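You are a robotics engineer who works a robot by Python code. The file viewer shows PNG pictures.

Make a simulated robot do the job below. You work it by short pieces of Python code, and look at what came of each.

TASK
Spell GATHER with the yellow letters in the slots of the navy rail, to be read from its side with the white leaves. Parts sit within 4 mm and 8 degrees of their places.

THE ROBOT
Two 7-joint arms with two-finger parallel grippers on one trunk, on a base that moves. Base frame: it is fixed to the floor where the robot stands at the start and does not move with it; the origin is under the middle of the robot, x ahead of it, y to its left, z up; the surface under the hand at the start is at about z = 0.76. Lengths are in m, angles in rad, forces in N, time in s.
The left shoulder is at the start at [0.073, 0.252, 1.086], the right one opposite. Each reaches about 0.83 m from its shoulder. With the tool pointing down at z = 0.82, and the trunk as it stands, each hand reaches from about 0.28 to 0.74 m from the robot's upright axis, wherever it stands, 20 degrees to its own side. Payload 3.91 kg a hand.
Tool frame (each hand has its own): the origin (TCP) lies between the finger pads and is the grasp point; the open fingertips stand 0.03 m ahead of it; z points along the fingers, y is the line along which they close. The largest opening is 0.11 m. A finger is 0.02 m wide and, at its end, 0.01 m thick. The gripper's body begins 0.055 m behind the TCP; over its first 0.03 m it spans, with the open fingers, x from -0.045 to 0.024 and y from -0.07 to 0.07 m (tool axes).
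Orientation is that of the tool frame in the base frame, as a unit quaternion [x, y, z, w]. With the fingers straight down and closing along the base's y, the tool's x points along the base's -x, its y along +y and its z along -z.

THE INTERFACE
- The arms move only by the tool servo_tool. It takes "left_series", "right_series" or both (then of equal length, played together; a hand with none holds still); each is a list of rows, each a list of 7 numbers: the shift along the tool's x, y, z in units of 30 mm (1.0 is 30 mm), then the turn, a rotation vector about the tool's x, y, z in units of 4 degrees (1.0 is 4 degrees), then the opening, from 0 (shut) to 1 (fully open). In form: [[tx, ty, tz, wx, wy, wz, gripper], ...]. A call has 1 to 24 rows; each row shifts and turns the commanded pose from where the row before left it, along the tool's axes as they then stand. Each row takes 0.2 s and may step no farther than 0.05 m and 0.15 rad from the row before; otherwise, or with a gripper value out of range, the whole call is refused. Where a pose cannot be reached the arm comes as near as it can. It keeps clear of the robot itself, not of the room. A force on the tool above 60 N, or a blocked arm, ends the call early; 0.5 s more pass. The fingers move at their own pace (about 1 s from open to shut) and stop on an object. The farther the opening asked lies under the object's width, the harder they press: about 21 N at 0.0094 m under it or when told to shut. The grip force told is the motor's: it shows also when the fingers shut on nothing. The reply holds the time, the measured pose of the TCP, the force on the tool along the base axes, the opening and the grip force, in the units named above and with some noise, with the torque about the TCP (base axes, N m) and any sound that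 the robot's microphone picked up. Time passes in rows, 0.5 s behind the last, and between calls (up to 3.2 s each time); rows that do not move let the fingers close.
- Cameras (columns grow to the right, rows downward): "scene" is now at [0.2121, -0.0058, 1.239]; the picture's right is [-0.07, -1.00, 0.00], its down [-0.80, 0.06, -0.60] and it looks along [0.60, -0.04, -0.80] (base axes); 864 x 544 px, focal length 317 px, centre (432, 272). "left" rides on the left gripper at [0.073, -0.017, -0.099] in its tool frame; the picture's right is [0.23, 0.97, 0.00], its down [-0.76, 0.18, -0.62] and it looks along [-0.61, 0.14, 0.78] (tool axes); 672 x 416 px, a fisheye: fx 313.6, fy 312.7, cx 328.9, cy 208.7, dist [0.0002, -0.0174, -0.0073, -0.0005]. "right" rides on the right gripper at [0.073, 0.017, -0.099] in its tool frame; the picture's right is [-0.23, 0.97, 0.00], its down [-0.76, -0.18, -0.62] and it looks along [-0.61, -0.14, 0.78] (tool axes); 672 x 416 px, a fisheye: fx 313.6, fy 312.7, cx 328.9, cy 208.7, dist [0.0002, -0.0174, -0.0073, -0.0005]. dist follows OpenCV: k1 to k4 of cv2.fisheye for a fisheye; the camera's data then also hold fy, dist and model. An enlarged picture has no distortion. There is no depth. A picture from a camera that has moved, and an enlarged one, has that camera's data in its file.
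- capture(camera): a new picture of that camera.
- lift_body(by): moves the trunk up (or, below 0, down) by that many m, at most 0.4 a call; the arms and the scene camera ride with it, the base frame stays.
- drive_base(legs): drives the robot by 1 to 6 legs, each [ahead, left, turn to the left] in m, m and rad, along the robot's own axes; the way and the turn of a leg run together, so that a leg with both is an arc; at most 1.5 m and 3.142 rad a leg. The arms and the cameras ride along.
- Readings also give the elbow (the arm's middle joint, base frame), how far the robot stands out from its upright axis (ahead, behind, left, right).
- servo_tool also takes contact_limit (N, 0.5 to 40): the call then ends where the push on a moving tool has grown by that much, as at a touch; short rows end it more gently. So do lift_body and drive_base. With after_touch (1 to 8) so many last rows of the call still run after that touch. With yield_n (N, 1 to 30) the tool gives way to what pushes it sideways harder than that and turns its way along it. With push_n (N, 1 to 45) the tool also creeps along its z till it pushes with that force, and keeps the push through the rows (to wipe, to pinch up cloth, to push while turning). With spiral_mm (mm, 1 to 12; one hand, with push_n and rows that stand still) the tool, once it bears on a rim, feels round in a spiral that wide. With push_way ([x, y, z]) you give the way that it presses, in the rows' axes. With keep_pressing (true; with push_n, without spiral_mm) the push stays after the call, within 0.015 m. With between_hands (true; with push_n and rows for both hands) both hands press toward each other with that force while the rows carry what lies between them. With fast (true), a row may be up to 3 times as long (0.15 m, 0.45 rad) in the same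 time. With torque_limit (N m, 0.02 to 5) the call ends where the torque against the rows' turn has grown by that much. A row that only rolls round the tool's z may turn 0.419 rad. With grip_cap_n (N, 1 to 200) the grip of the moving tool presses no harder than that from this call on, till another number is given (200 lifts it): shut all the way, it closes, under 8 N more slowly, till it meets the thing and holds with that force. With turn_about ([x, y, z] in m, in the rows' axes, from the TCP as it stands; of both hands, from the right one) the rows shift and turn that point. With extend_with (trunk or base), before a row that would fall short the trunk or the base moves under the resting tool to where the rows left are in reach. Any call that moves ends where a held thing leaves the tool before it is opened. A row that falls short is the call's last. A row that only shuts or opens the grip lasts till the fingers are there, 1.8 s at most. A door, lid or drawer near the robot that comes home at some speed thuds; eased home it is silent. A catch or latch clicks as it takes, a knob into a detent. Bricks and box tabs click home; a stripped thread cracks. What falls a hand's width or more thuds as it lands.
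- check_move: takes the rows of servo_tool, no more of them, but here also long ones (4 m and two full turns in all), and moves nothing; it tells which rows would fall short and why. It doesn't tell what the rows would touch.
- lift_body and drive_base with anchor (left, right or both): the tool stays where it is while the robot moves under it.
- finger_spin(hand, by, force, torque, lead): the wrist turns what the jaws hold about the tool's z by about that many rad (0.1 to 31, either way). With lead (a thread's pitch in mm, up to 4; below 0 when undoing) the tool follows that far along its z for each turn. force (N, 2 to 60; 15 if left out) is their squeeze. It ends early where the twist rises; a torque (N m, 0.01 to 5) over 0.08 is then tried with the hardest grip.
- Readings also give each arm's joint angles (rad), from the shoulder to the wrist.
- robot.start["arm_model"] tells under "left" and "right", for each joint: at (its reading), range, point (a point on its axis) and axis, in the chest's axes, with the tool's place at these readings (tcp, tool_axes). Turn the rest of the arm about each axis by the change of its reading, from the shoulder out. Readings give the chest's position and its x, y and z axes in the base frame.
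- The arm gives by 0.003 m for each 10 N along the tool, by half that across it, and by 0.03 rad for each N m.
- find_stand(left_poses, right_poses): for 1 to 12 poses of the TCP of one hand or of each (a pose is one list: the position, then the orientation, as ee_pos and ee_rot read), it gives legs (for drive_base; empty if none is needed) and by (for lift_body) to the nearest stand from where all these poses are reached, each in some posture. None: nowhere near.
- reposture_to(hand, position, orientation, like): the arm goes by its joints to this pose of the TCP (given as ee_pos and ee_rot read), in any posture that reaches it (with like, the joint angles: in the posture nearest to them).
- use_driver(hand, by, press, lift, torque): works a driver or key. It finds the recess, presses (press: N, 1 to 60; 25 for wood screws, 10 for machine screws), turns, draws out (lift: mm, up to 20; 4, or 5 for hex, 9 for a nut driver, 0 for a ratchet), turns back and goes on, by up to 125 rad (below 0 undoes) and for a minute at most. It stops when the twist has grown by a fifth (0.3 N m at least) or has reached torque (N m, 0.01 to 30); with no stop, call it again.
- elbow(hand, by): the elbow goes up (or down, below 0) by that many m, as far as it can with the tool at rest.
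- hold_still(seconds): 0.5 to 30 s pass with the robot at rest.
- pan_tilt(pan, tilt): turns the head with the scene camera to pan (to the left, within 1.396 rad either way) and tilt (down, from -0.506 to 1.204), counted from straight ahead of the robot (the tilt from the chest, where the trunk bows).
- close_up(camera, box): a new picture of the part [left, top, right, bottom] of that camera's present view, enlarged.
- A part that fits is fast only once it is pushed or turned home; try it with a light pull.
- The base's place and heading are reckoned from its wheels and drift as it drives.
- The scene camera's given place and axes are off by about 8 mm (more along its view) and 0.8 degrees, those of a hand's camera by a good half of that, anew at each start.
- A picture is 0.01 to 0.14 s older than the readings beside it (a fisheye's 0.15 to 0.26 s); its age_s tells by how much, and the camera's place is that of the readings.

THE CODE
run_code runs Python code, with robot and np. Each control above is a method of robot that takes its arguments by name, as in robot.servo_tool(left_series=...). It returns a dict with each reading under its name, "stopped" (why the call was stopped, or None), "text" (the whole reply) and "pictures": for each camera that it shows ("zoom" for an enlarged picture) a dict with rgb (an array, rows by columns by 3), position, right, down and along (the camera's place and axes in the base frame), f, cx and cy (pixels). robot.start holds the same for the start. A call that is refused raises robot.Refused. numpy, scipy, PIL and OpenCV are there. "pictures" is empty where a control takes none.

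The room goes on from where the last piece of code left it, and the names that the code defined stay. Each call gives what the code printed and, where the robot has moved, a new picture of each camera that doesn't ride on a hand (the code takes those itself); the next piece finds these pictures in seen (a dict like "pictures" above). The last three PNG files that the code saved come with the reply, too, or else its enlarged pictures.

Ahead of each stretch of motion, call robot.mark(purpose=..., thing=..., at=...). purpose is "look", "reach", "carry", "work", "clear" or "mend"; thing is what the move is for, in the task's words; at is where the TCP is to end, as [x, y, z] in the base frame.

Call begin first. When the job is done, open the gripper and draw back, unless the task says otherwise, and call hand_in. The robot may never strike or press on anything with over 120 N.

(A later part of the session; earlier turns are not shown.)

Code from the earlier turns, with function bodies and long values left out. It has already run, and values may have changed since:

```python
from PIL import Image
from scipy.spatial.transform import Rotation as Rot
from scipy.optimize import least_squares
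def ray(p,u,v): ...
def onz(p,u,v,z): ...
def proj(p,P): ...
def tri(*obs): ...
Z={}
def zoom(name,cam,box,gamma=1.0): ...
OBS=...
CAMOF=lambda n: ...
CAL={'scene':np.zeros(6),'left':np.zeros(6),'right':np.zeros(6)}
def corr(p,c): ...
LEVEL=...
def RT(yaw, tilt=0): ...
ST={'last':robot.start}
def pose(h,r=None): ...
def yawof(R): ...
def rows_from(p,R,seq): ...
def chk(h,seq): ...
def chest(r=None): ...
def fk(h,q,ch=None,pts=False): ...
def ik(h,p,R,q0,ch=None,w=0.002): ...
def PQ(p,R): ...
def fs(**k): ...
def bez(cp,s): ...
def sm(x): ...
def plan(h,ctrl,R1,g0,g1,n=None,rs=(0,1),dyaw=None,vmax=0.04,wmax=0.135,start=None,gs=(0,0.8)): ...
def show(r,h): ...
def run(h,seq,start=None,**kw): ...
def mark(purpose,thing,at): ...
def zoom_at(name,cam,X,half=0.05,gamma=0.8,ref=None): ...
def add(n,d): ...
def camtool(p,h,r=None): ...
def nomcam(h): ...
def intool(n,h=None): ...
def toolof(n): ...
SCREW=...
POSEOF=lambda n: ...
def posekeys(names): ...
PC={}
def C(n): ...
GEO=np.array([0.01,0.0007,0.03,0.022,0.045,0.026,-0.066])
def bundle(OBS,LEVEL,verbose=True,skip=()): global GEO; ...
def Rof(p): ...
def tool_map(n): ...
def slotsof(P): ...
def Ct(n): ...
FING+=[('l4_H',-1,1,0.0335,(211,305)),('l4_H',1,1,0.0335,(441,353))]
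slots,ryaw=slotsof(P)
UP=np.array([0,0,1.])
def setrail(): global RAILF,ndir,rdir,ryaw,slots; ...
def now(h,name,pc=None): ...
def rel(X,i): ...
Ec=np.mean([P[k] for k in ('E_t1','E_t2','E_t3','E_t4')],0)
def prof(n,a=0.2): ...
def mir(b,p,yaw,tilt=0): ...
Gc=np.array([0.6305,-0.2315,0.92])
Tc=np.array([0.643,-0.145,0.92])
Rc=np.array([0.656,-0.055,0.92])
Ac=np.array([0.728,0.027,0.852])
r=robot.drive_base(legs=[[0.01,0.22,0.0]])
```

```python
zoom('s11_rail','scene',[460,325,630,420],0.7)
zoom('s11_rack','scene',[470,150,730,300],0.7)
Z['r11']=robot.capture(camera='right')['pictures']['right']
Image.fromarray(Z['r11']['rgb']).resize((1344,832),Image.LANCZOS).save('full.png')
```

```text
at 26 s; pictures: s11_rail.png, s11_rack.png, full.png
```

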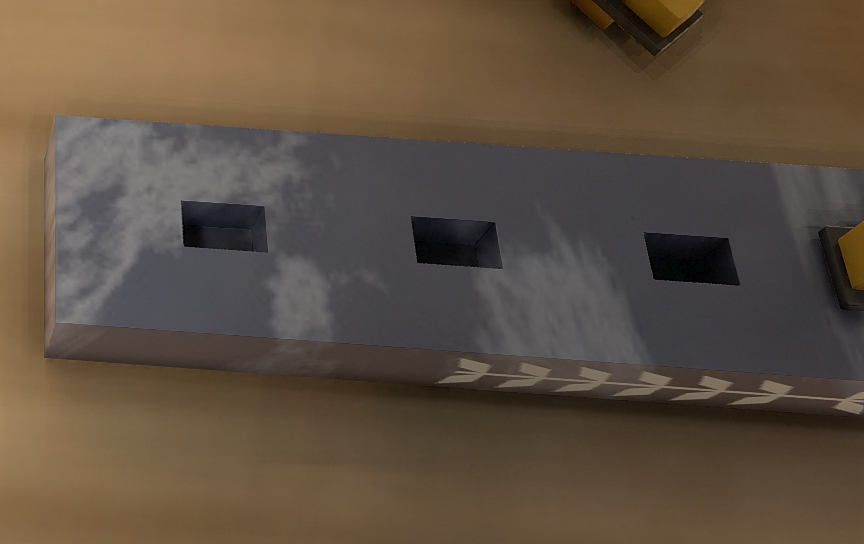

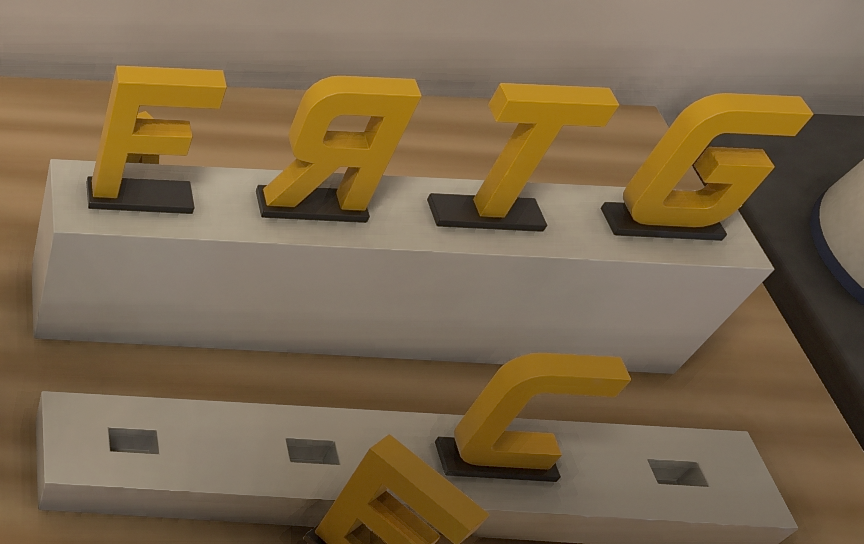

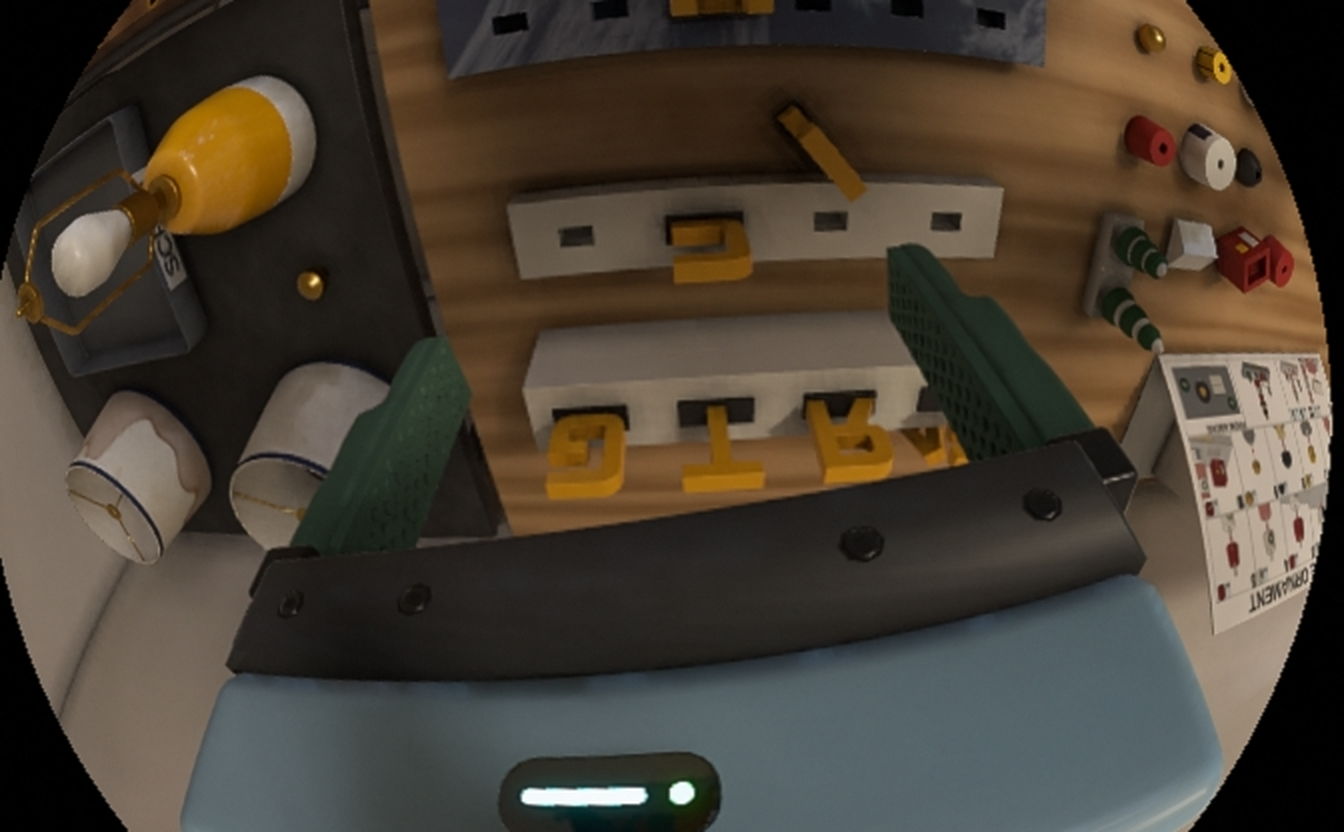

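```python
zoom_at('r11_GT','right',[0.635,-0.19,0.88],0.09,0.75)
zoom_at('r11_RF','right',[0.68,-0.0,0.88],0.085,0.75)
zoom_at('r11_E','right',[0.44,-0.06,0.80],0.09,0.75)
```

```text
at 26 s; pictures: r11_GT.png, r11_RF.png, r11_E.png
```

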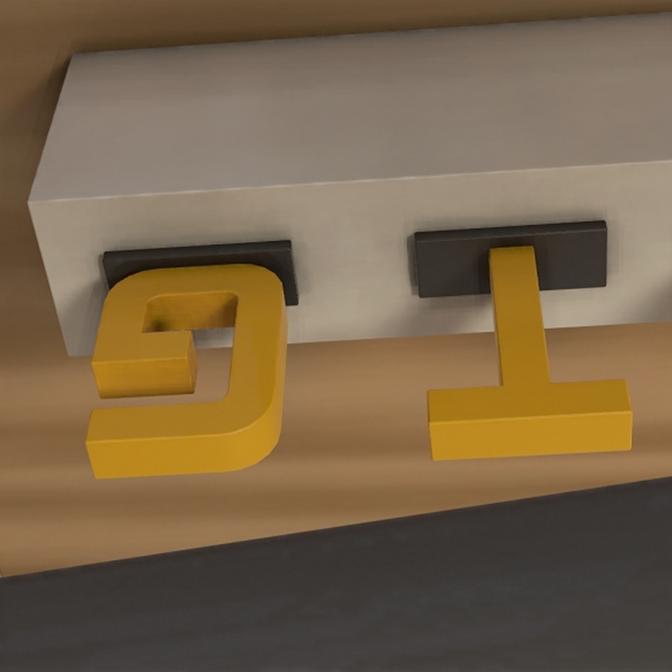

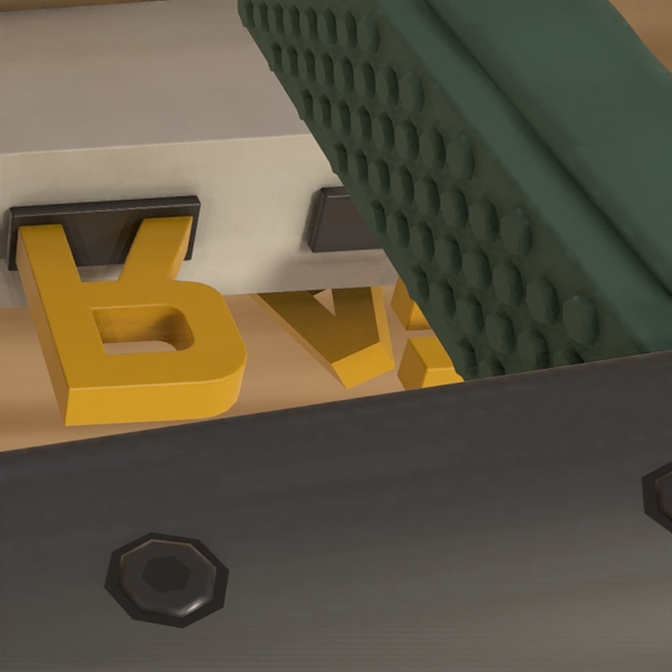

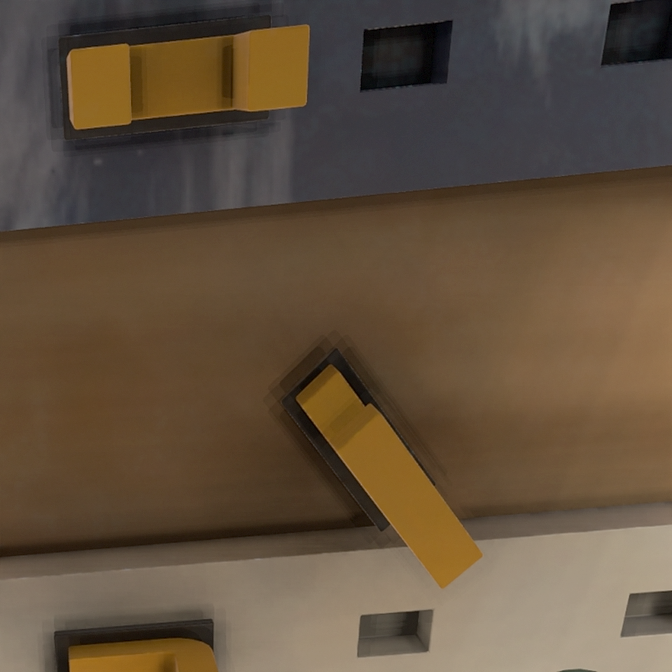

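```python
add('s11_rail',{'railBL':(55,115),'railFL':(55,323),'railFLb':(44,358),'s0BL':(181,201),'s0BR':(265,206),'s0FR':(268,252),'s0FL':(183,246),'s1BL':(411,216),'s1BR':(495,222),'s1FR':(502,268),'s1FL':(418,262),'s2BL':(644,232),'s2BR':(728,238),'s2FR':(739,285),'s2FL':(654,279)})
add('s11_rack',{'tallBL':(50,159),'tallFL':(52,233),'tallFLb':(33,337),'tallFR':(774,268),'tallFRb':(676,374),'lowBL':(42,392),'lowFL':(44,484),'lowBR':(749,431),'lowFR':(797,528),'F_tBL':(117,66),'F_tFL':(118,82),'F_tBR':(223,70),'F_tFR':(227,87),
 'T_tBR':(611,88),'T_tFR':(619,105),'T_tBL':(499,84),'T_tFL':(506,101),'G_tBR':(802,96),'G_tFR':(813,113),'R_tBR':(416,79),'R_tFR':(421,96),'E_t2':(391,435),'E_t1':(372,448),'E_t3':(488,513)})
add('r11_GT',{'tallFR':(29,201),'tallFRb':(74,53),'G_tFR':(87,442),'G_tBR':(95,478),'T_tFR':(430,422),'T_tBR':(433,460),'T_tFL':(632,413),'T_tBL':(631,449),'T_pFR':(415,238),'T_pFL':(607,227),'G_pFR':(105,259),'G_pFL':(292,247)})
add('r11_RF',{'R_tFR':(68,388),'R_tBR':(66,425),'A_FR':(332,362),'A_BR':(347,388),'A_BL':(394,369),'R_pFR':(11,214),'R_pFL':(200,203)})
add('s_FR',{'R_tFR':(783,157),'R_tBR':(786,117),'R_pFR':(770,436),'R_pFL':(524,424)})
add('s_TG',{'T_tFL':(128,113),'T_tBL':(131,80),'G_pFL':(415,352),'G_pFR':(618,361)})
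add('s_A',{'A_BL':(349,184),'A_BR':(473,145),'A_FR':(521,210)})
add('r11_E',{'s2FR':(364,29),'s2FL':(453,20),'s2BL':(447,82),'s2BR':(360,90),'s1FR':(608,5),'s1BR':(602,66),'E_t1':(483,556),'E_t2':(444,588),'E_t4':(372,404)})
OBS['lowFR']=[o for o in OBS['lowFR'] if o[0]!='r_body2']
LEVEL[4]+=['T_tFL','T_tBL','R_tFR','R_tBR']; LEVEL[5]+=['G_pFR','G_pFL','R_pFR','R_pFL']; LEVEL[6]+=['A_FR','A_BR','A_BL']
EPN={n:0 for n in Z}; 
for n in Z:
    if n[1:3]=='11': EPN[n]=1
EPOCH=1; EPC={0:np.zeros(3),1:np.array([0.01,0.22,0.])}; EPX={0:np.zeros(3),1:np.zeros(3)}
def epT(p,x,c):
    Rz=Rot.from_rotvec([0,0,x[2]]).as_matrix(); q=dict(p); q['position']=Rz@(p['position']-c)+c+[x[0],x[1],0]
    for k in ('right','down','along'): q[k]=Rz@p[k]
    return q
def C(n):
    e=EPN.get(n,EPOCH); return epT(corr(Z[n],CAL[CAMOF(n)]+PC.get(n,0)),EPX[e],EPC[e])
def bundle(OBS,LEVEL,verbose=False,skip=()):
    global GEO
    from scipy.sparse import lil_matrix
    names=[k for k in OBS if k not in skip and len(OBS[k])>1]; cams=['scene','left','right']
    pics=sorted({o[0] for k in names for o in OBS[k]}); ks,m=posekeys(pics); K=len(ks); NE=EPOCH
    X0=np.array([tri(*[(C(n),u,v) for n,u,v in OBS[k]])[0] for k in names])
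    idx={n:[(i,u,v) for i,k in enumerate(names) for nn,u,v in OBS[k] if nn==n] for n in pics}
    idx={n:(np.array([a[0] for a in v]),np.array([a[1:] for a in v],float)) for n,v in idx.items()}
    sig={'scene':np.array([.005,.005,.008,.009,.009,.009]),'left':np.array([.003,.003,.004,.005,.005,.005]),'right':np.array([.003,.003,.004,.005,.005,.005])}
    ps={'scene':np.array([.0005]*3+[.001]*3),'left':np.array([.001]*3+[.002]*3),'right':np.array([.001]*3+[.002]*3)}
    LV=[[names.index(k) for k in g if k in names] for g in LEVEL]
    TI={n:intool(n) for n in {f[0] for f in FING}|{f[0] for f in SCREW}}
    o1=25+3*NE;o2=o1+6*K
    def res(x):
        cal={c:x[6*i:6*i+6] for i,c in enumerate(cams)}; g=x[18:25]; ep=np.r_[np.zeros(3),x[25:o1]].reshape(-1,3); pc=x[o1:o2].reshape(K,6); X=x[o2:].reshape(-1,3); r=[]
        for n in pics:
            e=EPN.get(n,EPOCH)
            r.append(((proj(epT(corr(Z[n],cal[CAMOF(n)]+pc[m[n]]),ep[e],EPC[e]),X[idx[n][0]])-idx[n][1])/1.5).ravel())
        tc={n:corr(q,cal[CAMOF(n)]) for n,q in TI.items()}
        for n,s,nf,w,uv in FING: r.append((proj(tc[n],[nf*g[0],s*(w/2+g[1]),g[2]])[0]-uv)/(0.8 if Z[n].get('model') else 2.5))
        for n,s,j,uv in SCREW: r.append((proj(tc[n],[g[3],s*g[4+j],g[6]])[0]-uv)/1.2)
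        r.append((g[:3]-[0.01,0.0007,0.03])/[.001,.0007,.0007]); r.append(x[25:o1]/0.01)
        for c in cams: r.append(cal[c]/sig[c])
        for i,(c,_) in enumerate(ks): r.append(pc[i]/ps[c])
        for L in LV: r.append((X[L,2]-X[L,2].mean())/0.0003)
        return np.concatenate(r)
    pc0=np.zeros((K,6))
    for n in pics: pc0[m[n]]=PC.get(n,pc0[m[n]])
    x0=np.concatenate([CAL[c] for c in cams]+[GEO]+[EPX[e] for e in range(1,NE+1)]+[pc0.ravel(),X0.ravel()])
    s=least_squares(res,x0,loss='soft_l1',x_scale=0.001,max_nfev=12)
    for i,c in enumerate(cams): CAL[c]=s.x[6*i:6*i+6]
    GEO=s.x[18:25]; pc=s.x[o1:o2].reshape(K,6)
    for e in range(1,NE+1): EPX[e]=s.x[22+3*e:25+3*e]
    for n in pics: PC[n]=pc[m[n]]
    Pn=dict(zip(names,s.x[o2:].reshape(-1,3)))
    print(CAL,GEO,EPX,s.cost)
    for k_,c_ in zip(ks,pc): print(k_,c_)
    for k in names:
        for n,u,v in OBS[k]:
            e=proj(C(n),Pn[k])[0]-[u,v]
            if np.linalg.norm(e)>3.5: print('  big',k,n,e)
    return Pn
import time;t0=time.time()
P=bundle(OBS,LEVEL); setrail(); print(time.time()-t0); print(slots,ryaw,np.linalg.norm(slots[1]-slots[0]),P['railFLb'])
for k in P:
    if k[0] in 'GTRAEFt': print(k,P[k],rel(P[k],0))
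```

```text
{'scene': array([-0.0061, -0.0105,  0.0173, -0.0078,  0.0018, -0.0054]), 'left': array([-0.0021, -0.0022, -0.0012, -0.001 , -0.0035,  0.0091]), 'right': array([-0.0012,  0.002 , -0.0045,  0.002 , -0.0014, -0.0099])} [ 0.0094  0.001   0.03    0.0228  0.0465  0.0255 -0.0639] {0: array([0., 0., 0.]), 1: array([ 0.    ,  0.0008, -0.002 ])} 211.06029728157145
('left', array([0.3596, 0.2169, 1.025 ])) [ 0.0012  0.0008 -0.0018 -0.0004 -0.0003  0.0005]
('left', array([0.3941, 0.2216, 0.8412])) [-0.0005  0.0006 -0.001   0.0001  0.0001  0.0005]
('left', array([ 0.3929, -0.0367,  0.9856])) [-0.0004  0.0002 -0.0003  0.001   0.0006  0.0004]
('left', array([0.4213, 0.054 , 1.2171])) [-0.0003 -0.0003  0.     -0.0004 -0.0006 -0.0009]
('right', array([ 0.3624, -0.1162,  1.2043])) [-0.001  -0.001   0.0015  0.0003 -0.0007 -0.0006]
('right', array([ 0.3548, -0.3349,  1.2051])) [-0.0008 -0.0008  0.0006 -0.0006  0.0005 -0.0033]
('scene', array([0.2211, 0.2113, 1.2375])) [-0.001  -0.     -0.0001  0.0009 -0.0002  0.0021]
('scene', array([ 0.2119, -0.0058,  1.2395])) [ 0.0003 -0.      0.0004 -0.0001  0.0003 -0.0004]
('scene', array([ 0.2122, -0.0058,  1.2386])) [ 0.0002  0.0002  0.     -0.0003  0.0002 -0.0001]
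('scene', array([ 0.2121, -0.0058,  1.239 ])) [ 0.0001 -0.0002 -0.0003 -0.0002 -0.0003 -0.0011]
  big F_pFR r_FR [3.7291 2.9686]
  big E_t4 r11_E [ 7.0671 10.4266]
  big h_u2 l3_H [ 6.4444 -0.0349]
26.160643577575684
[[ 0.396   0.1016  0.7913]
 [ 0.3868  0.0381  0.7912]
 [ 0.3775 -0.0254  0.7912]
 [ 0.3683 -0.0889  0.7911]
 [ 0.3591 -0.1524  0.7911]
 [ 0.3499 -0.2159  0.791 ]] -8.263752983286345 0.06417202431148104 [0.373  0.1524 0.7604]
tallFL [0.6474 0.0896 0.8446] [-24.2289 250.5302  53.3194]
tallBL [0.7061 0.0811 0.8444] [-24.2749 309.8531  53.0965]
tallFLb [0.648  0.0897 0.7597] [-24.4581 251.1231 -31.6425]
tallFR [ 0.5931 -0.2747  0.8452] [344.11   249.1984  53.9061]
tallFRb [ 0.5926 -0.2743  0.7622] [343.7869 248.611  -29.1169]
F_tFL [0.6663 0.0654 0.9222] [ -2.9917 272.6842 130.9116]
F_tBL [0.6789 0.0637 0.9229] [ -3.1364 285.4144 131.5654]
F_tFR [0.6589 0.0149 0.9223] [ 48.0712 272.6378 131.014 ]
F_tBR [0.6715 0.0128 0.9229] [ 48.2691 285.4311 131.5982]
F_pFR [0.6568 0.0131 0.8478] [ 50.1282 270.8049  56.4967]
F_pBR [0.6766 0.01   0.8494] [ 50.2987 290.831   58.106 ]
G_tFR [ 0.6184 -0.2536  0.9231] [319.5825 271.1956 131.8108]
G_tBR [ 0.6319 -0.2564  0.9231] [320.392  284.95   131.7733]
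T_tFR [ 0.6312 -0.166   0.923 ] [231.0326 271.2446 131.7003]
T_tBR [ 0.6441 -0.168   0.9234] [231.1408 284.2985 132.1289]
T_pFL [ 0.6348 -0.1127  0.8512] [177.8007 267.1888  59.8658]
T_pFR [ 0.6275 -0.1677  0.8512] [233.2107 267.7798  59.8677]
E_t1 [ 0.4921 -0.0222  0.8536] [108.7262 112.87    62.3086]
E_t2 [ 0.4987 -0.0335  0.8537] [118.9119 121.0679  62.3975]
E_t3 [ 0.4555 -0.0601  0.8528] [151.4227  82.1845  61.4874]
E_t4 [ 0.4486 -0.0487  0.8529] [141.23    73.6419  61.6021]
T_tBL [ 0.6519 -0.1173  0.9229] [179.8824 284.6893 131.582 ]
T_tFL [ 0.6392 -0.1151  0.9227] [179.482  271.831  131.4078]
R_tBR [ 0.6569 -0.0773  0.9234] [139.5456 283.8944 132.1352]
R_tFR [ 0.6444 -0.0754  0.9229] [139.4729 271.3259 131.6037]
G_pFR [ 0.6137 -0.2576  0.852 ] [324.1898 267.1087  60.7511]
G_pFL [ 0.6221 -0.2032  0.8511] [269.1679 267.551   59.8095]
A_FR [0.7154 0.0165 0.8573] [ 38.365  328.3014  66.0088]
A_BR [0.7285 0.0219 0.8567] [ 31.0631 340.5368  65.3856]
A_BL [0.7246 0.0366 0.855 ] [ 17.1133 334.5812  63.7485]
R_pFR [ 0.6391 -0.0774  0.8526] [142.1639 266.2887  61.2587]
R_pFL [ 0.6467 -0.0228  0.8525] [ 87.0538 266.0186  61.223 ]
at 26 s; pictures: none, as the robot has not moved
```

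```python
def drop(k,n): OBS[k]=[o for o in OBS[k] if o[0]!=n]
drop('F_pFR','r_FR');drop('E_t4','r11_E');drop('h_u2','l3_H')
def bundle(OBS,LEVEL,skip=(),iters=12):
    global GEO
    names=[k for k in OBS if k not in skip and len(OBS[k])>1]; cams=['scene','left','right']
    pics=sorted({o[0] for k in names for o in OBS[k]}); ks,m=posekeys(pics); K=len(ks); NE=EPOCH
    X0=np.array([tri(*[(C(n),u,v) for n,u,v in OBS[k]])[0] for k in names])
    idx={n:[(i,u,v) for i,k in enumerate(names) for nn,u,v in OBS[k] if nn==n] for n in pics}
    idx={n:(np.array([a[0] for a in v]),np.array([a[1:] for a in v],float)) for n,v in idx.items()}
    sig={'scene':np.array([.005,.005,.008,.009,.009,.009]),'left':np.array([.003,.003,.004,.005,.005,.005]),'right':np.array([.003,.003,.004,.005,.005,.005])}
    ps={'scene':np.array([.0005]*3+[.001]*3),'left':np.array([.001]*3+[.002]*3),'right':np.array([.001]*3+[.002]*3)}
    LV=[[names.index(k) for k in g if k in names] for g in LEVEL]
    TI={n:intool(n) for n in {f[0] for f in FING}|{f[0] for f in SCREW}}
    o1=25+3*NE;o2=o1+6*K
    def res(x):
        cal={c:x[6*i:6*i+6] for i,c in enumerate(cams)}; g=x[18:25]; ep=np.r_[np.zeros(3),x[25:o1]].reshape(-1,3); pc=x[o1:o2].reshape(K,6); X=x[o2:].reshape(-1,3); r=[]
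        for n in pics:
            e=EPN.get(n,EPOCH)
            r.append(((proj(epT(corr(Z[n],cal[CAMOF(n)]+pc[m[n]]),ep[e],EPC[e]),X[idx[n][0]])-idx[n][1])/1.5).ravel())
        tc={n:corr(q,cal[CAMOF(n)]) for n,q in TI.items()}
        for n,s,nf,w,uv in FING: r.append((proj(tc[n],[nf*g[0],s*(w/2+g[1]),g[2]])[0]-uv)/(0.8 if Z[n].get('model') else 2.5))
        for n,s,j,uv in SCREW: r.append((proj(tc[n],[g[3],s*g[4+j],g[6]])[0]-uv)/1.2)
        r.append((g[:3]-[0.01,0.0007,0.03])/[.001,.0007,.0007]); r.append(x[25:o1]/0.01)
        for c in cams: r.append(cal[c]/sig[c])
        for i,(c,_) in enumerate(ks): r.append(pc[i]/ps[c])
        return np.concatenate(r)
    pt_of_row=np.concatenate([np.repeat(idx[n][0],2) for n in pics]); NR=len(pt_of_row)
    pc0=np.zeros((K,6))
    for n in pics: pc0[m[n]]=PC.get(n,pc0[m[n]])
    x=np.concatenate([CAL[c] for c in cams]+[GEO]+[EPX[e] for e in range(1,NE+1)]+[pc0.ravel(),X0.ravel()])
    A=[]
    for L in LV:
        for i in L:
            a=np.zeros(len(x)); a[o2+3*np.array(L)+2]=-1/len(L); a[o2+3*i+2]+=1; A.append(a/0.0003)
    A=np.array(A)
    for it in range(iters):
        r0=res(x); J=np.zeros((len(r0),len(x))); h=1e-6
        for j in range(o2): y=x.copy();y[j]+=h;J[:,j]=(res(y)-r0)/h
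        for a in range(3):
            y=x.copy();y[o2+a::3]+=h;d=(res(y)-r0)/h;J[np.arange(NR),o2+3*pt_of_row+a]=d[:NR]
        w=np.ones(len(r0))
        if it>1: w[:NR]=(1+(r0[:NR]/1.5)**2)**-0.25
        dx=np.linalg.lstsq(np.r_[J*w[:,None],A],-np.r_[r0*w,A@x],rcond=None)[0]; x+=dx
        if it>2 and np.abs(dx).max()<2e-5: break
    for i,c in enumerate(cams): CAL[c]=x[6*i:6*i+6]
    GEO=x[18:25]; pc=x[o1:o2].reshape(K,6)
    for e in range(1,NE+1): EPX[e]=x[22+3*e:25+3*e]
    for n in pics: PC[n]=pc[m[n]]
    Pn=dict(zip(names,x[o2:].reshape(-1,3)))
    print(CAL,GEO,EPX,'cost',(res(x)**2).sum()/2,it)
    for k_,c_ in zip(ks,pc): print(k_,c_)
    for k in names:
        for n,u,v in OBS[k]:
            e=proj(C(n),Pn[k])[0]-[u,v]
            if np.linalg.norm(e)>3.5: print('  big',k,n,e)
    return Pn
t0=time.time()
P=bundle(OBS,LEVEL); setrail(); print(time.time()-t0); print(slots,ryaw,np.linalg.norm(slots[1]-slots[0]),P['railFLb'])
for k in P:
    if k[0] in 'GTRAEFt': print(k,P[k],rel(P[k],0))
```

```text
{'scene': array([-0.0059, -0.0102,  0.0175, -0.0073,  0.0011, -0.005 ]), 'left': array([-0.0021, -0.0023, -0.0012, -0.0013, -0.0036,  0.0092]), 'right': array([-0.001 ,  0.002 , -0.0045,  0.0029, -0.0027, -0.0088])} [ 0.0094  0.0011  0.03    0.0227  0.0466  0.0256 -0.0638] {0: array([0., 0., 0.]), 1: array([ 0.0009,  0.0025, -0.0048])} cost 111.41481854905332 4
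('left', array([0.3596, 0.2169, 1.025 ])) [ 0.0012  0.0009 -0.0015 -0.0005 -0.0002  0.001 ]
('left', array([0.3941, 0.2216, 0.8412])) [-0.0002  0.0008 -0.0006 -0.0001  0.      0.0002]
('left', array([ 0.3929, -0.0367,  0.9856])) [-0.0002  0.0004 -0.0004  0.001   0.0011  0.0007]
('left', array([0.4213, 0.054 , 1.2171])) [-0.0003 -0.0003  0.0002 -0.0004 -0.0008 -0.0006]
('right', array([ 0.3624, -0.1162,  1.2043])) [-0.0011 -0.0004  0.0012 -0.0001 -0.0017 -0.0019]
('right', array([ 0.3548, -0.3349,  1.2051])) [-0.0006 -0.0014  0.0008  0.0001  0.0008 -0.0018]
('scene', array([0.2211, 0.2113, 1.2375])) [-0.0003  0.0001 -0.      0.0005 -0.0006  0.0005]
('scene', array([ 0.2119, -0.0058,  1.2395])) [ 0.0001 -0.0002  0.0003 -0.0003  0.0003 -0.0003]
('scene', array([ 0.2122, -0.0058,  1.2386])) [ 0.0001  0.0002  0.     -0.0003  0.0001 -0.0001]
('scene', array([ 0.2121, -0.0058,  1.239 ])) [ 0.0001 -0.0001 -0.0003  0.0001  0.0001 -0.0002]
  big railFR r_low [3.5393 0.1506]
  big h_u1 l3_H [ 4.152  -1.0197]
4.588947772979736
[[ 0.3963  0.1017  0.7916]
 [ 0.3869  0.0383  0.7916]
 [ 0.3776 -0.0251  0.7916]
 [ 0.3682 -0.0885  0.7915]
 [ 0.3589 -0.1519  0.7915]
 [ 0.3496 -0.2153  0.7915]] -8.378719777389323 0.06407695935202487 [0.3735 0.1525 0.7597]
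tallFL [0.6476 0.0895 0.8444] [-24.5246 250.4837  52.8362]
tallBL [0.7062 0.0809 0.8444] [-24.5752 309.6605  52.8057]
tallFLb [0.6481 0.0896 0.7597] [-24.7528 250.8913 -31.9117]
tallFR [ 0.5937 -0.2758  0.8443] [344.7456 250.3274  52.76  ]
tallFRb [ 0.5939 -0.2765  0.7597] [345.4102 250.6214 -31.8276]
F_tFL [0.6666 0.0652 0.9219] [ -3.2954 272.7877 130.2954]
F_tBL [0.6797 0.0636 0.9221] [ -3.5928 285.97   130.4901]
F_tFR [0.6593 0.0147 0.9219] [ 47.7599 272.89   130.2957]
F_tBR [0.6723 0.0126 0.9221] [ 47.9106 286.0574 130.5025]
F_pFR [0.6553 0.013  0.849 ] [ 49.951  269.2361  57.4661]
F_pBR [0.6769 0.0099 0.8489] [ 49.9472 291.0211  57.3633]
G_tFR [ 0.6195 -0.255   0.9219] [320.4025 272.8372 130.3473]
G_tBR [ 0.633  -0.2577  0.9219] [321.0963 286.636  130.3622]
T_tFR [ 0.6324 -0.167   0.9219] [231.4664 272.7419 130.3483]
T_tBR [ 0.6457 -0.1692  0.922 ] [231.6917 286.2961 130.4285]
T_pFL [ 0.6368 -0.1136  0.849 ] [177.9942 269.3554  57.4333]
T_pFR [ 0.6292 -0.1689  0.849 ] [233.7349 269.9235  57.4492]
E_t1 [ 0.4928 -0.0224  0.8525] [108.6564 113.617   60.9627]
E_t2 [ 0.4994 -0.0337  0.8526] [118.9257 121.7581  61.018 ]
E_t3 [ 0.4557 -0.0601  0.8524] [151.431   82.3755  60.8198]
E_t4 [ 0.4488 -0.0487  0.8525] [141.1819  73.8804  60.9342]
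T_tBL [ 0.6531 -0.1182  0.9218] [180.124  286.1647 130.2732]
T_tFL [ 0.6402 -0.1158  0.9217] [179.6196 273.0684 130.16  ]
R_tBR [ 0.6589 -0.078   0.922 ] [139.5398 285.992  130.4215]
R_tFR [ 0.6458 -0.076   0.9218] [139.4754 272.7848 130.2783]
G_pFR [ 0.616  -0.2599  0.8491] [325.7185 270.0845  57.5005]
G_pFL [ 0.6237 -0.2045  0.849 ] [269.7962 269.6089  57.4469]
A_FR [0.7218 0.0165 0.8525] [ 36.8467 334.4484  60.95  ]
A_BR [0.7344 0.022  0.8525] [ 29.6025 346.1514  60.9009]
A_BL [0.7282 0.0366 0.8524] [ 16.0493 337.9206  60.816 ]
R_pFR [ 0.6426 -0.0781  0.849 ] [142.0216 269.9572  57.4661]
R_pFL [ 0.6505 -0.023   0.849 ] [ 86.3384 269.6902  57.456 ]
at 26 s; pictures: none, as the robot has not moved
```

```python
def W(r_,n_,z_): return slots[0]+RAILF.T@np.array([r_,n_,z_])/1000
def to_robot(X,R=None):
    x=EPX[EPOCH];c=EPC[EPOCH];Rz=Rot.from_rotvec([0,0,-x[2]]).as_matrix(); Xr=Rz@(np.array(X)-c-[x[0],x[1],0])+c
    return Xr if R is None else (Xr,Rz@R)
Gc=W(297.6,279.7,130.3);Tc=W(205.7,279.6,130.3);Rc=W(114.0,279.5,130.3); YAW=90+ryaw
gh,gR=to_robot(Gc+UP*0.075,RT(YAW)); print(gh)
q0=np.array(ST['last']['right_joint angles'])
for like in ([2.25,0.95,-1.5,1.3,1.65,-1.7,-1.0],[2.6,0.95,-1.9,1.3,2.0,-1.6,-1.0],[1.9,0.9,-1.0,1.3,1.3,-1.8,-1.0]):
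    q1,e=ik('right',gh,gR,np.array(like)); print(np.round(q1,2),round(e,4))
    for s in np.linspace(0,1,9):
        p_,R_,pts=fk('right',q0+(q1-q0)*s,pts=True); print('   ',np.round(p_,3),'z',np.round(R_[:,2],2),'elbow',np.round(pts[3],2),'wrist',np.round(pts[5],2))
```

```text
[ 0.6309 -0.233   0.9969]
[ 2.28  0.81 -1.55  0.98  1.59 -1.76 -1.25] 0.0
    [ 0.436 -0.135  1.104] z [ 0.  0. -1.] elbow [ 0.17 -0.3   1.27] wrist [ 0.44 -0.14  1.29]
    [ 0.432 -0.236  1.109] z [ 0.1   0.08 -0.99] elbow [ 0.12 -0.33  1.23] wrist [ 0.41 -0.25  1.3 ]
    [ 0.422 -0.312  1.081] z [ 0.16  0.18 -0.97] elbow [ 0.09 -0.36  1.18] wrist [ 0.39 -0.35  1.26]
    [ 0.426 -0.352  1.028] z [ 0.19  0.29 -0.94] elbow [ 0.1  -0.37  1.12] wrist [ 0.39 -0.41  1.21]
    [ 0.451 -0.355  0.972] z [ 0.16  0.38 -0.91] elbow [ 0.13 -0.37  1.07] wrist [ 0.42 -0.43  1.14]
    [ 0.493 -0.328  0.932] z [ 0.1   0.42 -0.9 ] elbow [ 0.18 -0.35  1.04] wrist [ 0.47 -0.41  1.1 ]
    [ 0.543 -0.289  0.92 ] z [ 0.03  0.38 -0.93] elbow [ 0.24 -0.33  1.05] wrist [ 0.54 -0.36  1.1 ]
    [ 0.591 -0.253  0.94 ] z [-0.02  0.23 -0.97] elbow [ 0.29 -0.3   1.07] wrist [ 0.59 -0.3   1.12]
    [ 0.631 -0.233  0.997] z [ 0.  0. -1.] elbow [ 0.33 -0.26  1.13] wrist [ 0.63 -0.23  1.19]
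[ 2.49  0.78 -1.98  0.98  1.87 -1.6  -1.28] 0.0
    [ 0.436 -0.135  1.104] z [ 0.  0. -1.] elbow [ 0.17 -0.3   1.27] wrist [ 0.44 -0.14  1.29]
    [ 0.429 -0.237  1.102] z [ 0.09  0.12 -0.99] elbow [ 0.12 -0.33  1.23] wrist [ 0.41 -0.26  1.29]
    [ 0.42  -0.307  1.063] z [ 0.15  0.27 -0.95] elbow [ 0.09 -0.36  1.17] wrist [ 0.39 -0.36  1.24]
    [ 0.427 -0.335  1.002] z [ 0.16  0.4  -0.9 ] elbow [ 0.1  -0.37  1.11] wrist [ 0.4  -0.41  1.17]
    [ 0.458 -0.323  0.943] z [ 0.13  0.5  -0.86] elbow [ 0.13 -0.37  1.07] wrist [ 0.43 -0.42  1.11]
    [ 0.503 -0.286  0.906] z [ 0.05  0.53 -0.85] elbow [ 0.19 -0.35  1.05] wrist [ 0.49 -0.39  1.07]
    [ 0.551 -0.246  0.899] z [-0.03  0.46 -0.89] elbow [ 0.25 -0.32  1.06] wrist [ 0.56 -0.33  1.07]
    [ 0.595 -0.225  0.926] z [-0.05  0.28 -0.96] elbow [ 0.3  -0.29  1.1 ] wrist [ 0.61 -0.28  1.11]
    [ 0.631 -0.233  0.997] z [ 0.  0. -1.] elbow [ 0.32 -0.25  1.17] wrist [ 0.63 -0.23  1.19]
[ 2.06  0.77 -1.06  0.99  1.27 -1.94 -1.28] 0.0
    [ 0.436 -0.135  1.104] z [ 0.  0. -1.] elbow [ 0.17 -0.3   1.27] wrist [ 0.44 -0.14  1.29]
    [ 0.435 -0.236  1.116] z [ 0.12  0.05 -0.99] elbow [ 0.13 -0.33  1.23] wrist [ 0.41 -0.25  1.3 ]
    [ 0.426 -0.317  1.096] z [ 0.19  0.11 -0.98] elbow [ 0.1  -0.36  1.18] wrist [ 0.39 -0.34  1.28]
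    [ 0.426 -0.367  1.05 ] z [ 0.21  0.19 -0.96] elbow [ 0.1  -0.37  1.12] wrist [ 0.39 -0.4   1.23]
    [ 0.446 -0.381  0.996] z [ 0.19  0.26 -0.95] elbow [ 0.13 -0.37  1.07] wrist [ 0.41 -0.43  1.18]
    [ 0.486 -0.363  0.954] z [ 0.14  0.31 -0.94] elbow [ 0.17 -0.35  1.03] wrist [ 0.46 -0.42  1.13]
    [ 0.536 -0.324  0.936] z [ 0.07  0.29 -0.96] elbow [ 0.23 -0.33  1.03] wrist [ 0.52 -0.38  1.12]
    [ 0.588 -0.277  0.95 ] z [ 0.01  0.19 -0.98] elbow [ 0.29 -0.29  1.04] wrist [ 0.59 -0.31  1.14]
    [ 0.631 -0.233  0.997] z [ 0.  0. -1.] elbow [ 0.34 -0.25  1.09] wrist [ 0.63 -0.23  1.19]
at 26 s; pictures: none, as the robot has not moved
```

```python
Ec=np.mean([P[k] for k in ('E_t1','E_t2','E_t3','E_t4')],0); e=(P['E_t3']+P['E_t4']-P['E_t1']-P['E_t2'])/2; Eyaw=np.degrees(np.arctan2(-e[1],-e[0])); print(Ec,Eyaw)
lamp=np.array([[0.356,-0.442,z] for z in np.linspace(0.8,1.05,12)])
def evalpath(q0,q1):
    ps=[];dl=[];
    for s in np.linspace(0,1,25):
        p_,R_,pts=fk('right',q0+(q1-q0)*s,pts=True); ps.append(p_)
        body=np.r_[np.linspace(pts[3],pts[5],8),np.linspace(pts[5],p_,5),[p_+R_@[0.08,0.017,-0.11]]]
        dl.append(np.linalg.norm(body[:,None]-lamp[None],axis=2).min())
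    ps=np.array(ps);a,b=ps[0],ps[-1];t=np.clip((ps-a)@(b-a)/((b-a)@(b-a)),0,1);dev=np.linalg.norm(ps-a-np.outer(t,b-a),axis=1).max()
    return round(min(dl),3),round(ps[:,2].min(),3),round(dev,3),round(ps[:,1].min(),3)
for nm,tp,tR in [('E1.0',Ec*[1,1,0]+UP*1.0,RT(Eyaw)),('E0.95',Ec*[1,1,0]+UP*0.95,RT(Eyaw)),('E1.05',Ec*[1,1,0]+UP*1.05,RT(Eyaw)),('R',Rc+UP*0.12,RT(YAW)),('T',Tc+UP*0.12,RT(YAW))]:
    tp,tR=to_robot(tp,tR)
    for like in ([1.6,0.9,-0.8,1.8,1.2,-1.8,0.0],[1.9,0.9,-1.1,1.8,1.4,-1.8,0.0],[2.25,0.9,-1.5,1.8,1.65,-1.7,0.0],[2.6,0.9,-1.9,1.8,2.0,-1.6,0.0]):
        q1,e=ik('right',tp,tR,np.array(like)); print(nm,np.round(q1,2),round(e,4),'lamp,minz,dev,miny',evalpath(q0,q1),'elbow z',round(fk('right',q1,pts=True)[2][3][2],2))
```

```text
[ 0.4742 -0.0412  0.8525] 31.039192990267093
E1.0 [ 1.95  0.87 -1.03  1.96  1.63 -2.    0.53] 0.0 lamp,minz,dev,miny (np.float64(0.16), np.float64(0.973), np.float64(0.148), np.float64(-0.251)) elbow z 1.06
E1.0 [ 1.99  0.88 -1.08  1.96  1.65 -1.97  0.53] 0.0 lamp,minz,dev,miny (np.float64(0.16), np.float64(0.974), np.float64(0.147), np.float64(-0.251)) elbow z 1.07
E1.0 [ 2.31  0.94 -1.49  1.96  1.77 -1.75  0.49] 0.0 lamp,minz,dev,miny (np.float64(0.16), np.float64(0.976), np.float64(0.141), np.float64(-0.248)) elbow z 1.13
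E1.0 [ 2.66  0.91 -1.93  1.96  1.91 -1.53  0.43] 0.0 lamp,minz,dev,miny (np.float64(0.161), np.float64(0.977), np.float64(0.134), np.float64(-0.243)) elbow z 1.19
E0.95 [ 1.74  0.85 -0.92  2.    1.49 -2.    0.5 ] 0.0 lamp,minz,dev,miny (np.float64(0.158), np.float64(0.935), np.float64(0.162), np.float64(-0.255)) elbow z 1.02
E0.95 [ 1.88  0.91 -1.11  2.    1.56 -1.88  0.51] 0.0 lamp,minz,dev,miny (np.float64(0.159), np.float64(0.938), np.float64(0.158), np.float64(-0.253)) elbow z 1.05
E0.95 [ 2.22  0.96 -1.53  2.    1.68 -1.66  0.5 ] 0.0 lamp,minz,dev,miny (np.float64(0.159), np.float64(0.94), np.float64(0.151), np.float64(-0.25)) elbow z 1.11
E0.95 [ 2.57  0.92 -1.97  2.    1.81 -1.44  0.46] 0.0 lamp,minz,dev,miny (np.float64(0.158), np.float64(0.941), np.float64(0.143), np.float64(-0.245)) elbow z 1.17
E1.05 [ 2.16  0.87 -1.14  1.9   1.76 -2.    0.53] 0.0 lamp,minz,dev,miny (np.float64(0.158), np.float64(1.005), np.float64(0.137), np.float64(-0.251)) elbow z 1.11
E1.05 [ 2.16  0.87 -1.14  1.9   1.76 -2.    0.53] 0.0 lamp,minz,dev,miny (np.float64(0.158), np.float64(1.005), np.float64(0.137), np.float64(-0.251)) elbow z 1.11
E1.05 [ 2.4   0.91 -1.46  1.9   1.86 -1.83  0.49] 0.0 lamp,minz,dev,miny (np.float64(0.162), np.float64(1.007), np.float64(0.133), np.float64(-0.249)) elbow z 1.15
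E1.05 [ 2.74  0.89 -1.89  1.9   1.99 -1.62  0.41] 0.0 lamp,minz,dev,miny (np.float64(0.163), np.float64(1.005), np.float64(0.127), np.float64(-0.244)) elbow z 1.21
R [ 2.15  0.45 -1.1   0.98  1.32 -2.   -0.95] 0.0001 lamp,minz,dev,miny (np.float64(0.072), np.float64(0.933), np.float64(0.239), np.float64(-0.344)) elbow z 1.11
R [ 2.19  0.47 -1.19  0.98  1.39 -1.96 -0.94] 0.0001 lamp,minz,dev,miny (np.float64(0.072), np.float64(0.932), np.float64(0.236), np.float64(-0.339)) elbow z 1.12
R [ 2.33  0.49 -1.51  0.98  1.64 -1.82 -0.93] 0.0001 lamp,minz,dev,miny (np.float64(0.072), np.float64(0.927), np.float64(0.224), np.float64(-0.324)) elbow z 1.15
R [ 2.49  0.48 -1.86  0.98  1.91 -1.67 -0.96] 0.0001 lamp,minz,dev,miny (np.float64(0.069), np.float64(0.917), np.float64(0.212), np.float64(-0.308)) elbow z 1.19
T [ 2.16  0.62 -1.11  1.    1.33 -2.   -1.09] 0.0001 lamp,minz,dev,miny (np.float64(0.056), np.float64(0.947), np.float64(0.238), np.float64(-0.356)) elbow z 1.11
T [ 2.19  0.63 -1.18  1.    1.38 -1.97 -1.09] 0.0001 lamp,minz,dev,miny (np.float64(0.058), np.float64(0.946), np.float64(0.235), np.float64(-0.353)) elbow z 1.12
T [ 2.34  0.66 -1.52  1.    1.62 -1.84 -1.08] 0.0001 lamp,minz,dev,miny (np.float64(0.067), np.float64(0.937), np.float64(0.224), np.float64(-0.337)) elbow z 1.15
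T [ 2.51  0.64 -1.89  1.    1.88 -1.69 -1.11] 0.0001 lamp,minz,dev,miny (np.float64(0.068), np.float64(0.922), np.float64(0.211), np.float64(-0.32)) elbow z 1.19
at 26 s; pictures: none, as the robot has not moved
```

```python
tp,tR=to_robot(Ec*[1,1,0]+UP*0.965,RT(Eyaw))
q1,e=ik('right',tp,tR,np.array([2.3,0.95,-1.58,1.98,1.72,-1.66,0.5])); print(q1,evalpath(q0,q1))
mark('reach','letter E',to_robot(Ec-UP*0.02))
r=robot.reposture_to(hand='right',position=[float(x) for x in tp],orientation=[float(x) for x in Rot.from_matrix(tR).as_quat()],like=[float(x) for x in q1]); ST['last']=r; show(r,'right')
def zoom_at(name,cam,X,half=0.05,gamma=0.8):
    p=robot.capture(camera=cam)['pictures'][cam]; Z[name+'_full']=p; EPN[name]=EPN[name+'_full']=EPOCH; q=C(name+'_full')
    u,v=proj(q,X)[0]; r=p['f']*half/np.linalg.norm(np.array(X)-q['position'])
    H_,W_=p['rgb'].shape[:2]; a=W_/H_ if cam=='scene' else 1
    return zoom(name,cam,[max(0,u-r*a),max(0,v-r),min(W_,u+r*a),min(H_,v+r)],gamma)
zoom_at('r12_E','right',Ec-UP*0.035,0.07,0.75)
zoom_at('r12_rail','right',slots[4],0.09,0.75)
Image.fromarray(Z['r12_E_full']['rgb']).resize((1344,832),Image.LANCZOS).save('full.png')
```

```text
[ 2.2952  0.956  -1.5798  1.9911  1.7278 -1.6572  0.4931] (np.float64(0.16), np.float64(0.952), np.float64(0.148), np.float64(-0.249))
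t 31.0 stopped None | pos [ 0.475  -0.0416  0.9651] yaw 31.58 z-axis [ 0.0044 -0.0008 -1.    ] | F [-0.7, 1.0, 0.3] T [0.03, -0.01, -0.02] w 0.1098 grip 0.0 | q [2.253, 0.956, -1.518, 1.993, 1.71, -1.689, 0.496] elbow [0.2949, -0.289, 1.1148] chest [0.0645, 0.2175, 1.0925]
at 31 s; pictures: scene, r12_E.png, r12_rail.png, full.png
```

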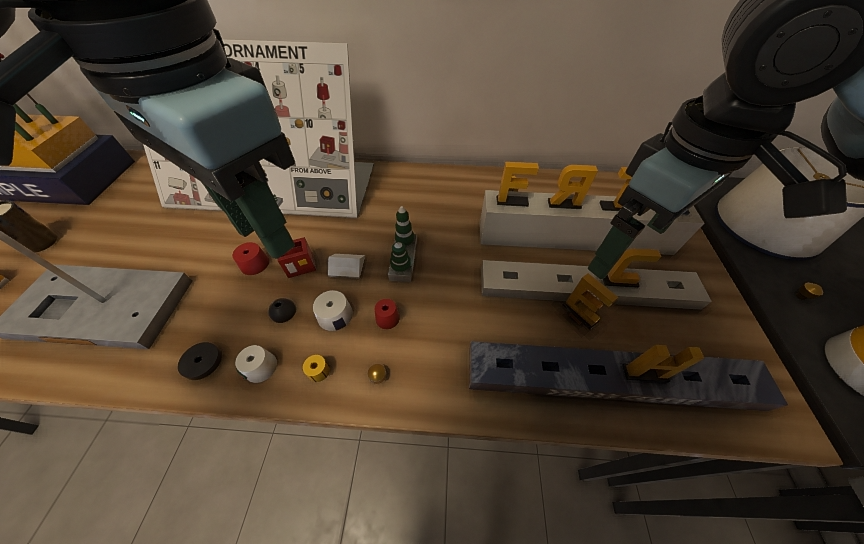

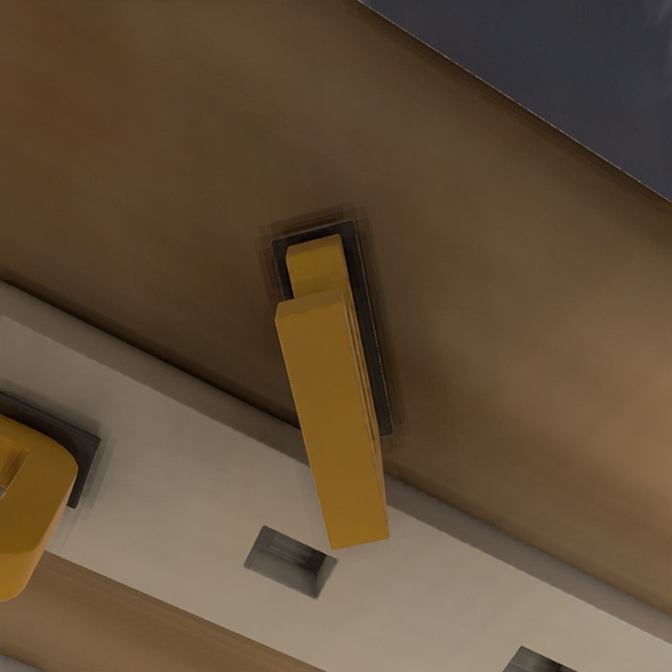

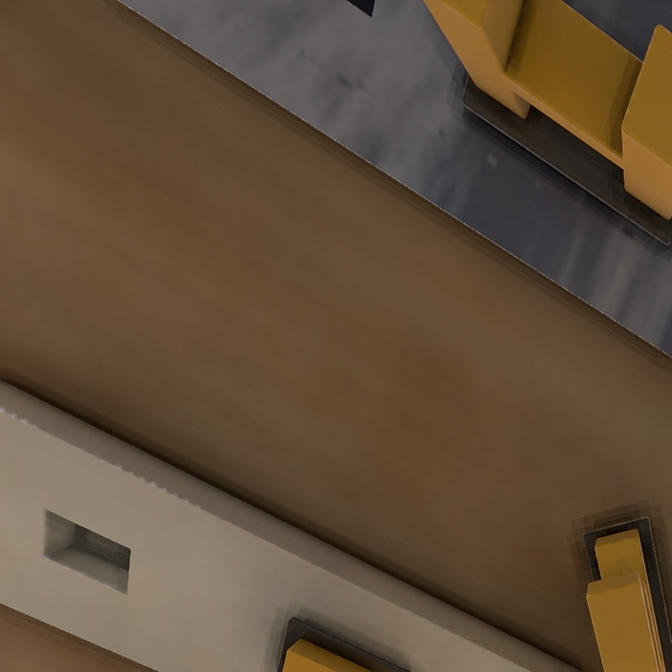

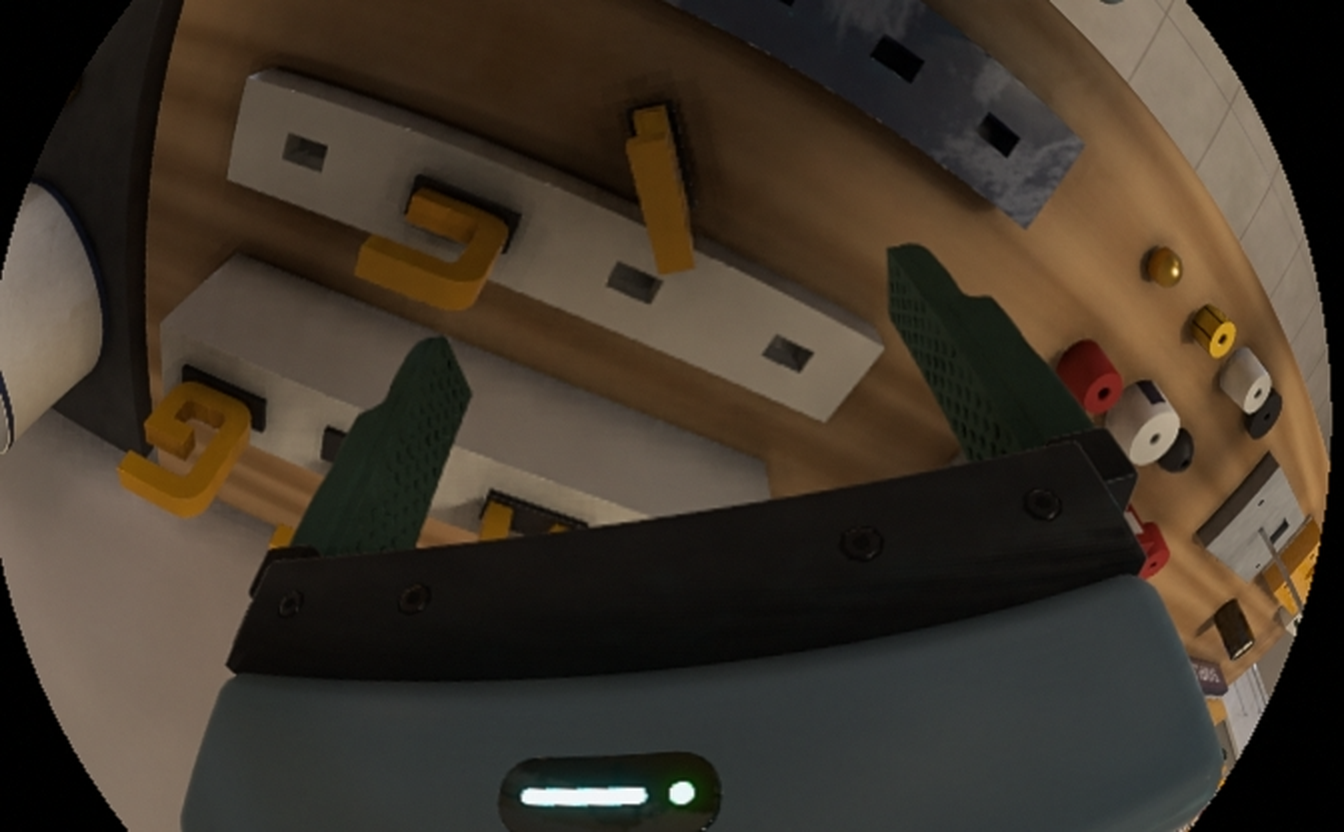

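```python
add('r12_E',{'E_t3':(276,320),'E_t4':(339,308),'E_t1':(389,537),'E_t2':(332,550)})
hf=lambda d:{k:(u/2-0.25,v/2-0.25) for k,(u,v) in d.items()}
add('r12_E_full',hf({'lowFL':(882,348),'lowBL':(826,421),'railBL':(1029,228),'railFL':(1083,148),'lowBR':(229,178),'lowFR':(251,76),'tallFR':(161,322),'tallFRb':(237,254),'G_tFR':(119,467)}))
add('r12_rail',{'s4BL':(373,17)})
P=bundle(OBS,LEVEL); setrail()
Ec=np.mean([P[k] for k in ('E_t1','E_t2','E_t3','E_t4')],0); e=(P['E_t3']+P['E_t4']-P['E_t1']-P['E_t2'])/2; Eyaw=np.degrees(np.arctan2(-e[1],-e[0]))
st=tool_map('r12_E'); print(Ec,Eyaw,st[0],yawof(st[1]),st[1][:,2])
Eg=Ec-UP*0.021
seq=plan('right',[Eg+UP*0.08,Eg+UP*0.04,Eg],RT(Eyaw),1,0.32,n=9,rs=(0,0.5),gs=(0,0.01),start=st)
r=run('right',seq,start=st)
zoom('r13_E','right',[230,40,450,260],0.7); EPN['r13_E']=1
zoom_at('s13_E','scene',Ec-UP*0.035,0.06,0.7)
```

```text
{'scene': array([-0.0061, -0.0102,  0.0174, -0.0071,  0.0011, -0.005 ]), 'left': array([-0.0021, -0.0022, -0.0013, -0.0012, -0.0037,  0.0091]), 'right': array([-0.0011,  0.002 , -0.0046,  0.0028, -0.0021, -0.0087])} [ 0.0094  0.0011  0.03    0.0228  0.0466  0.0255 -0.0639] {0: array([0., 0., 0.]), 1: array([ 0.0008,  0.0023, -0.0047])} cost 119.14537867794132 4
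('left', array([0.3596, 0.2169, 1.025 ])) [ 0.0012  0.0009 -0.0015 -0.0005 -0.0001  0.0009]
('left', array([0.3941, 0.2216, 0.8412])) [-0.0002  0.0008 -0.0006 -0.0001  0.      0.0002]
('left', array([ 0.3929, -0.0367,  0.9856])) [-0.0002  0.0004 -0.0004  0.0011  0.0011  0.0007]
('left', array([0.4213, 0.054 , 1.2171])) [-0.0003 -0.0003  0.0002 -0.0005 -0.0007 -0.0005]
('right', array([ 0.3624, -0.1162,  1.2043])) [-0.0009 -0.0004  0.0011 -0.0002 -0.0019 -0.002 ]
('right', array([ 0.4023, -0.0634,  1.0637])) [-0.0005 -0.0001 -0.0001  0.      0.0007  0.0003]
('right', array([ 0.3548, -0.3349,  1.2051])) [-0.0005 -0.0014  0.0008  0.0001  0.0004 -0.0018]
('scene', array([0.2211, 0.2113, 1.2375])) [-0.0004  0.0001 -0.      0.0005 -0.0006  0.0005]
('scene', array([ 0.2119, -0.0058,  1.2395])) [ 0.0001 -0.0002  0.0003 -0.0004  0.0003 -0.0004]
('scene', array([ 0.2122, -0.0058,  1.2386])) [ 0.0001  0.0002  0.     -0.0003  0.0001 -0.0001]
('scene', array([ 0.2121, -0.0058,  1.239 ])) [ 0.0001 -0.0001 -0.0003  0.0001  0.0002 -0.0002]
  big railFR r_low [3.5463 0.1577]
  big h_u1 l3_H [ 4.1635 -1.0357]
[ 0.4741 -0.0411  0.8526] 31.224584224572066 [ 0.4731 -0.0405  0.965 ] 31.22573975920848 [ 0.0042 -0.0018 -1.    ]
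t 33.2 stopped None | pos [ 0.4748 -0.0429  0.8319] yaw 31.58 z-axis [-0.0058 -0.0016 -1.    ] | F [0.8, -0.5, 0.1] T [0.0, -0.01, -0.04] w 0.035 grip 0.0 | q [2.002, 0.958, -1.634, 1.995, 1.456, -1.463, 0.492] elbow [0.2975, -0.2899, 1.0608] chest [0.0638, 0.2174, 1.094]
at 33 s; pictures: scene, r13_E.png, s13_E.png
```

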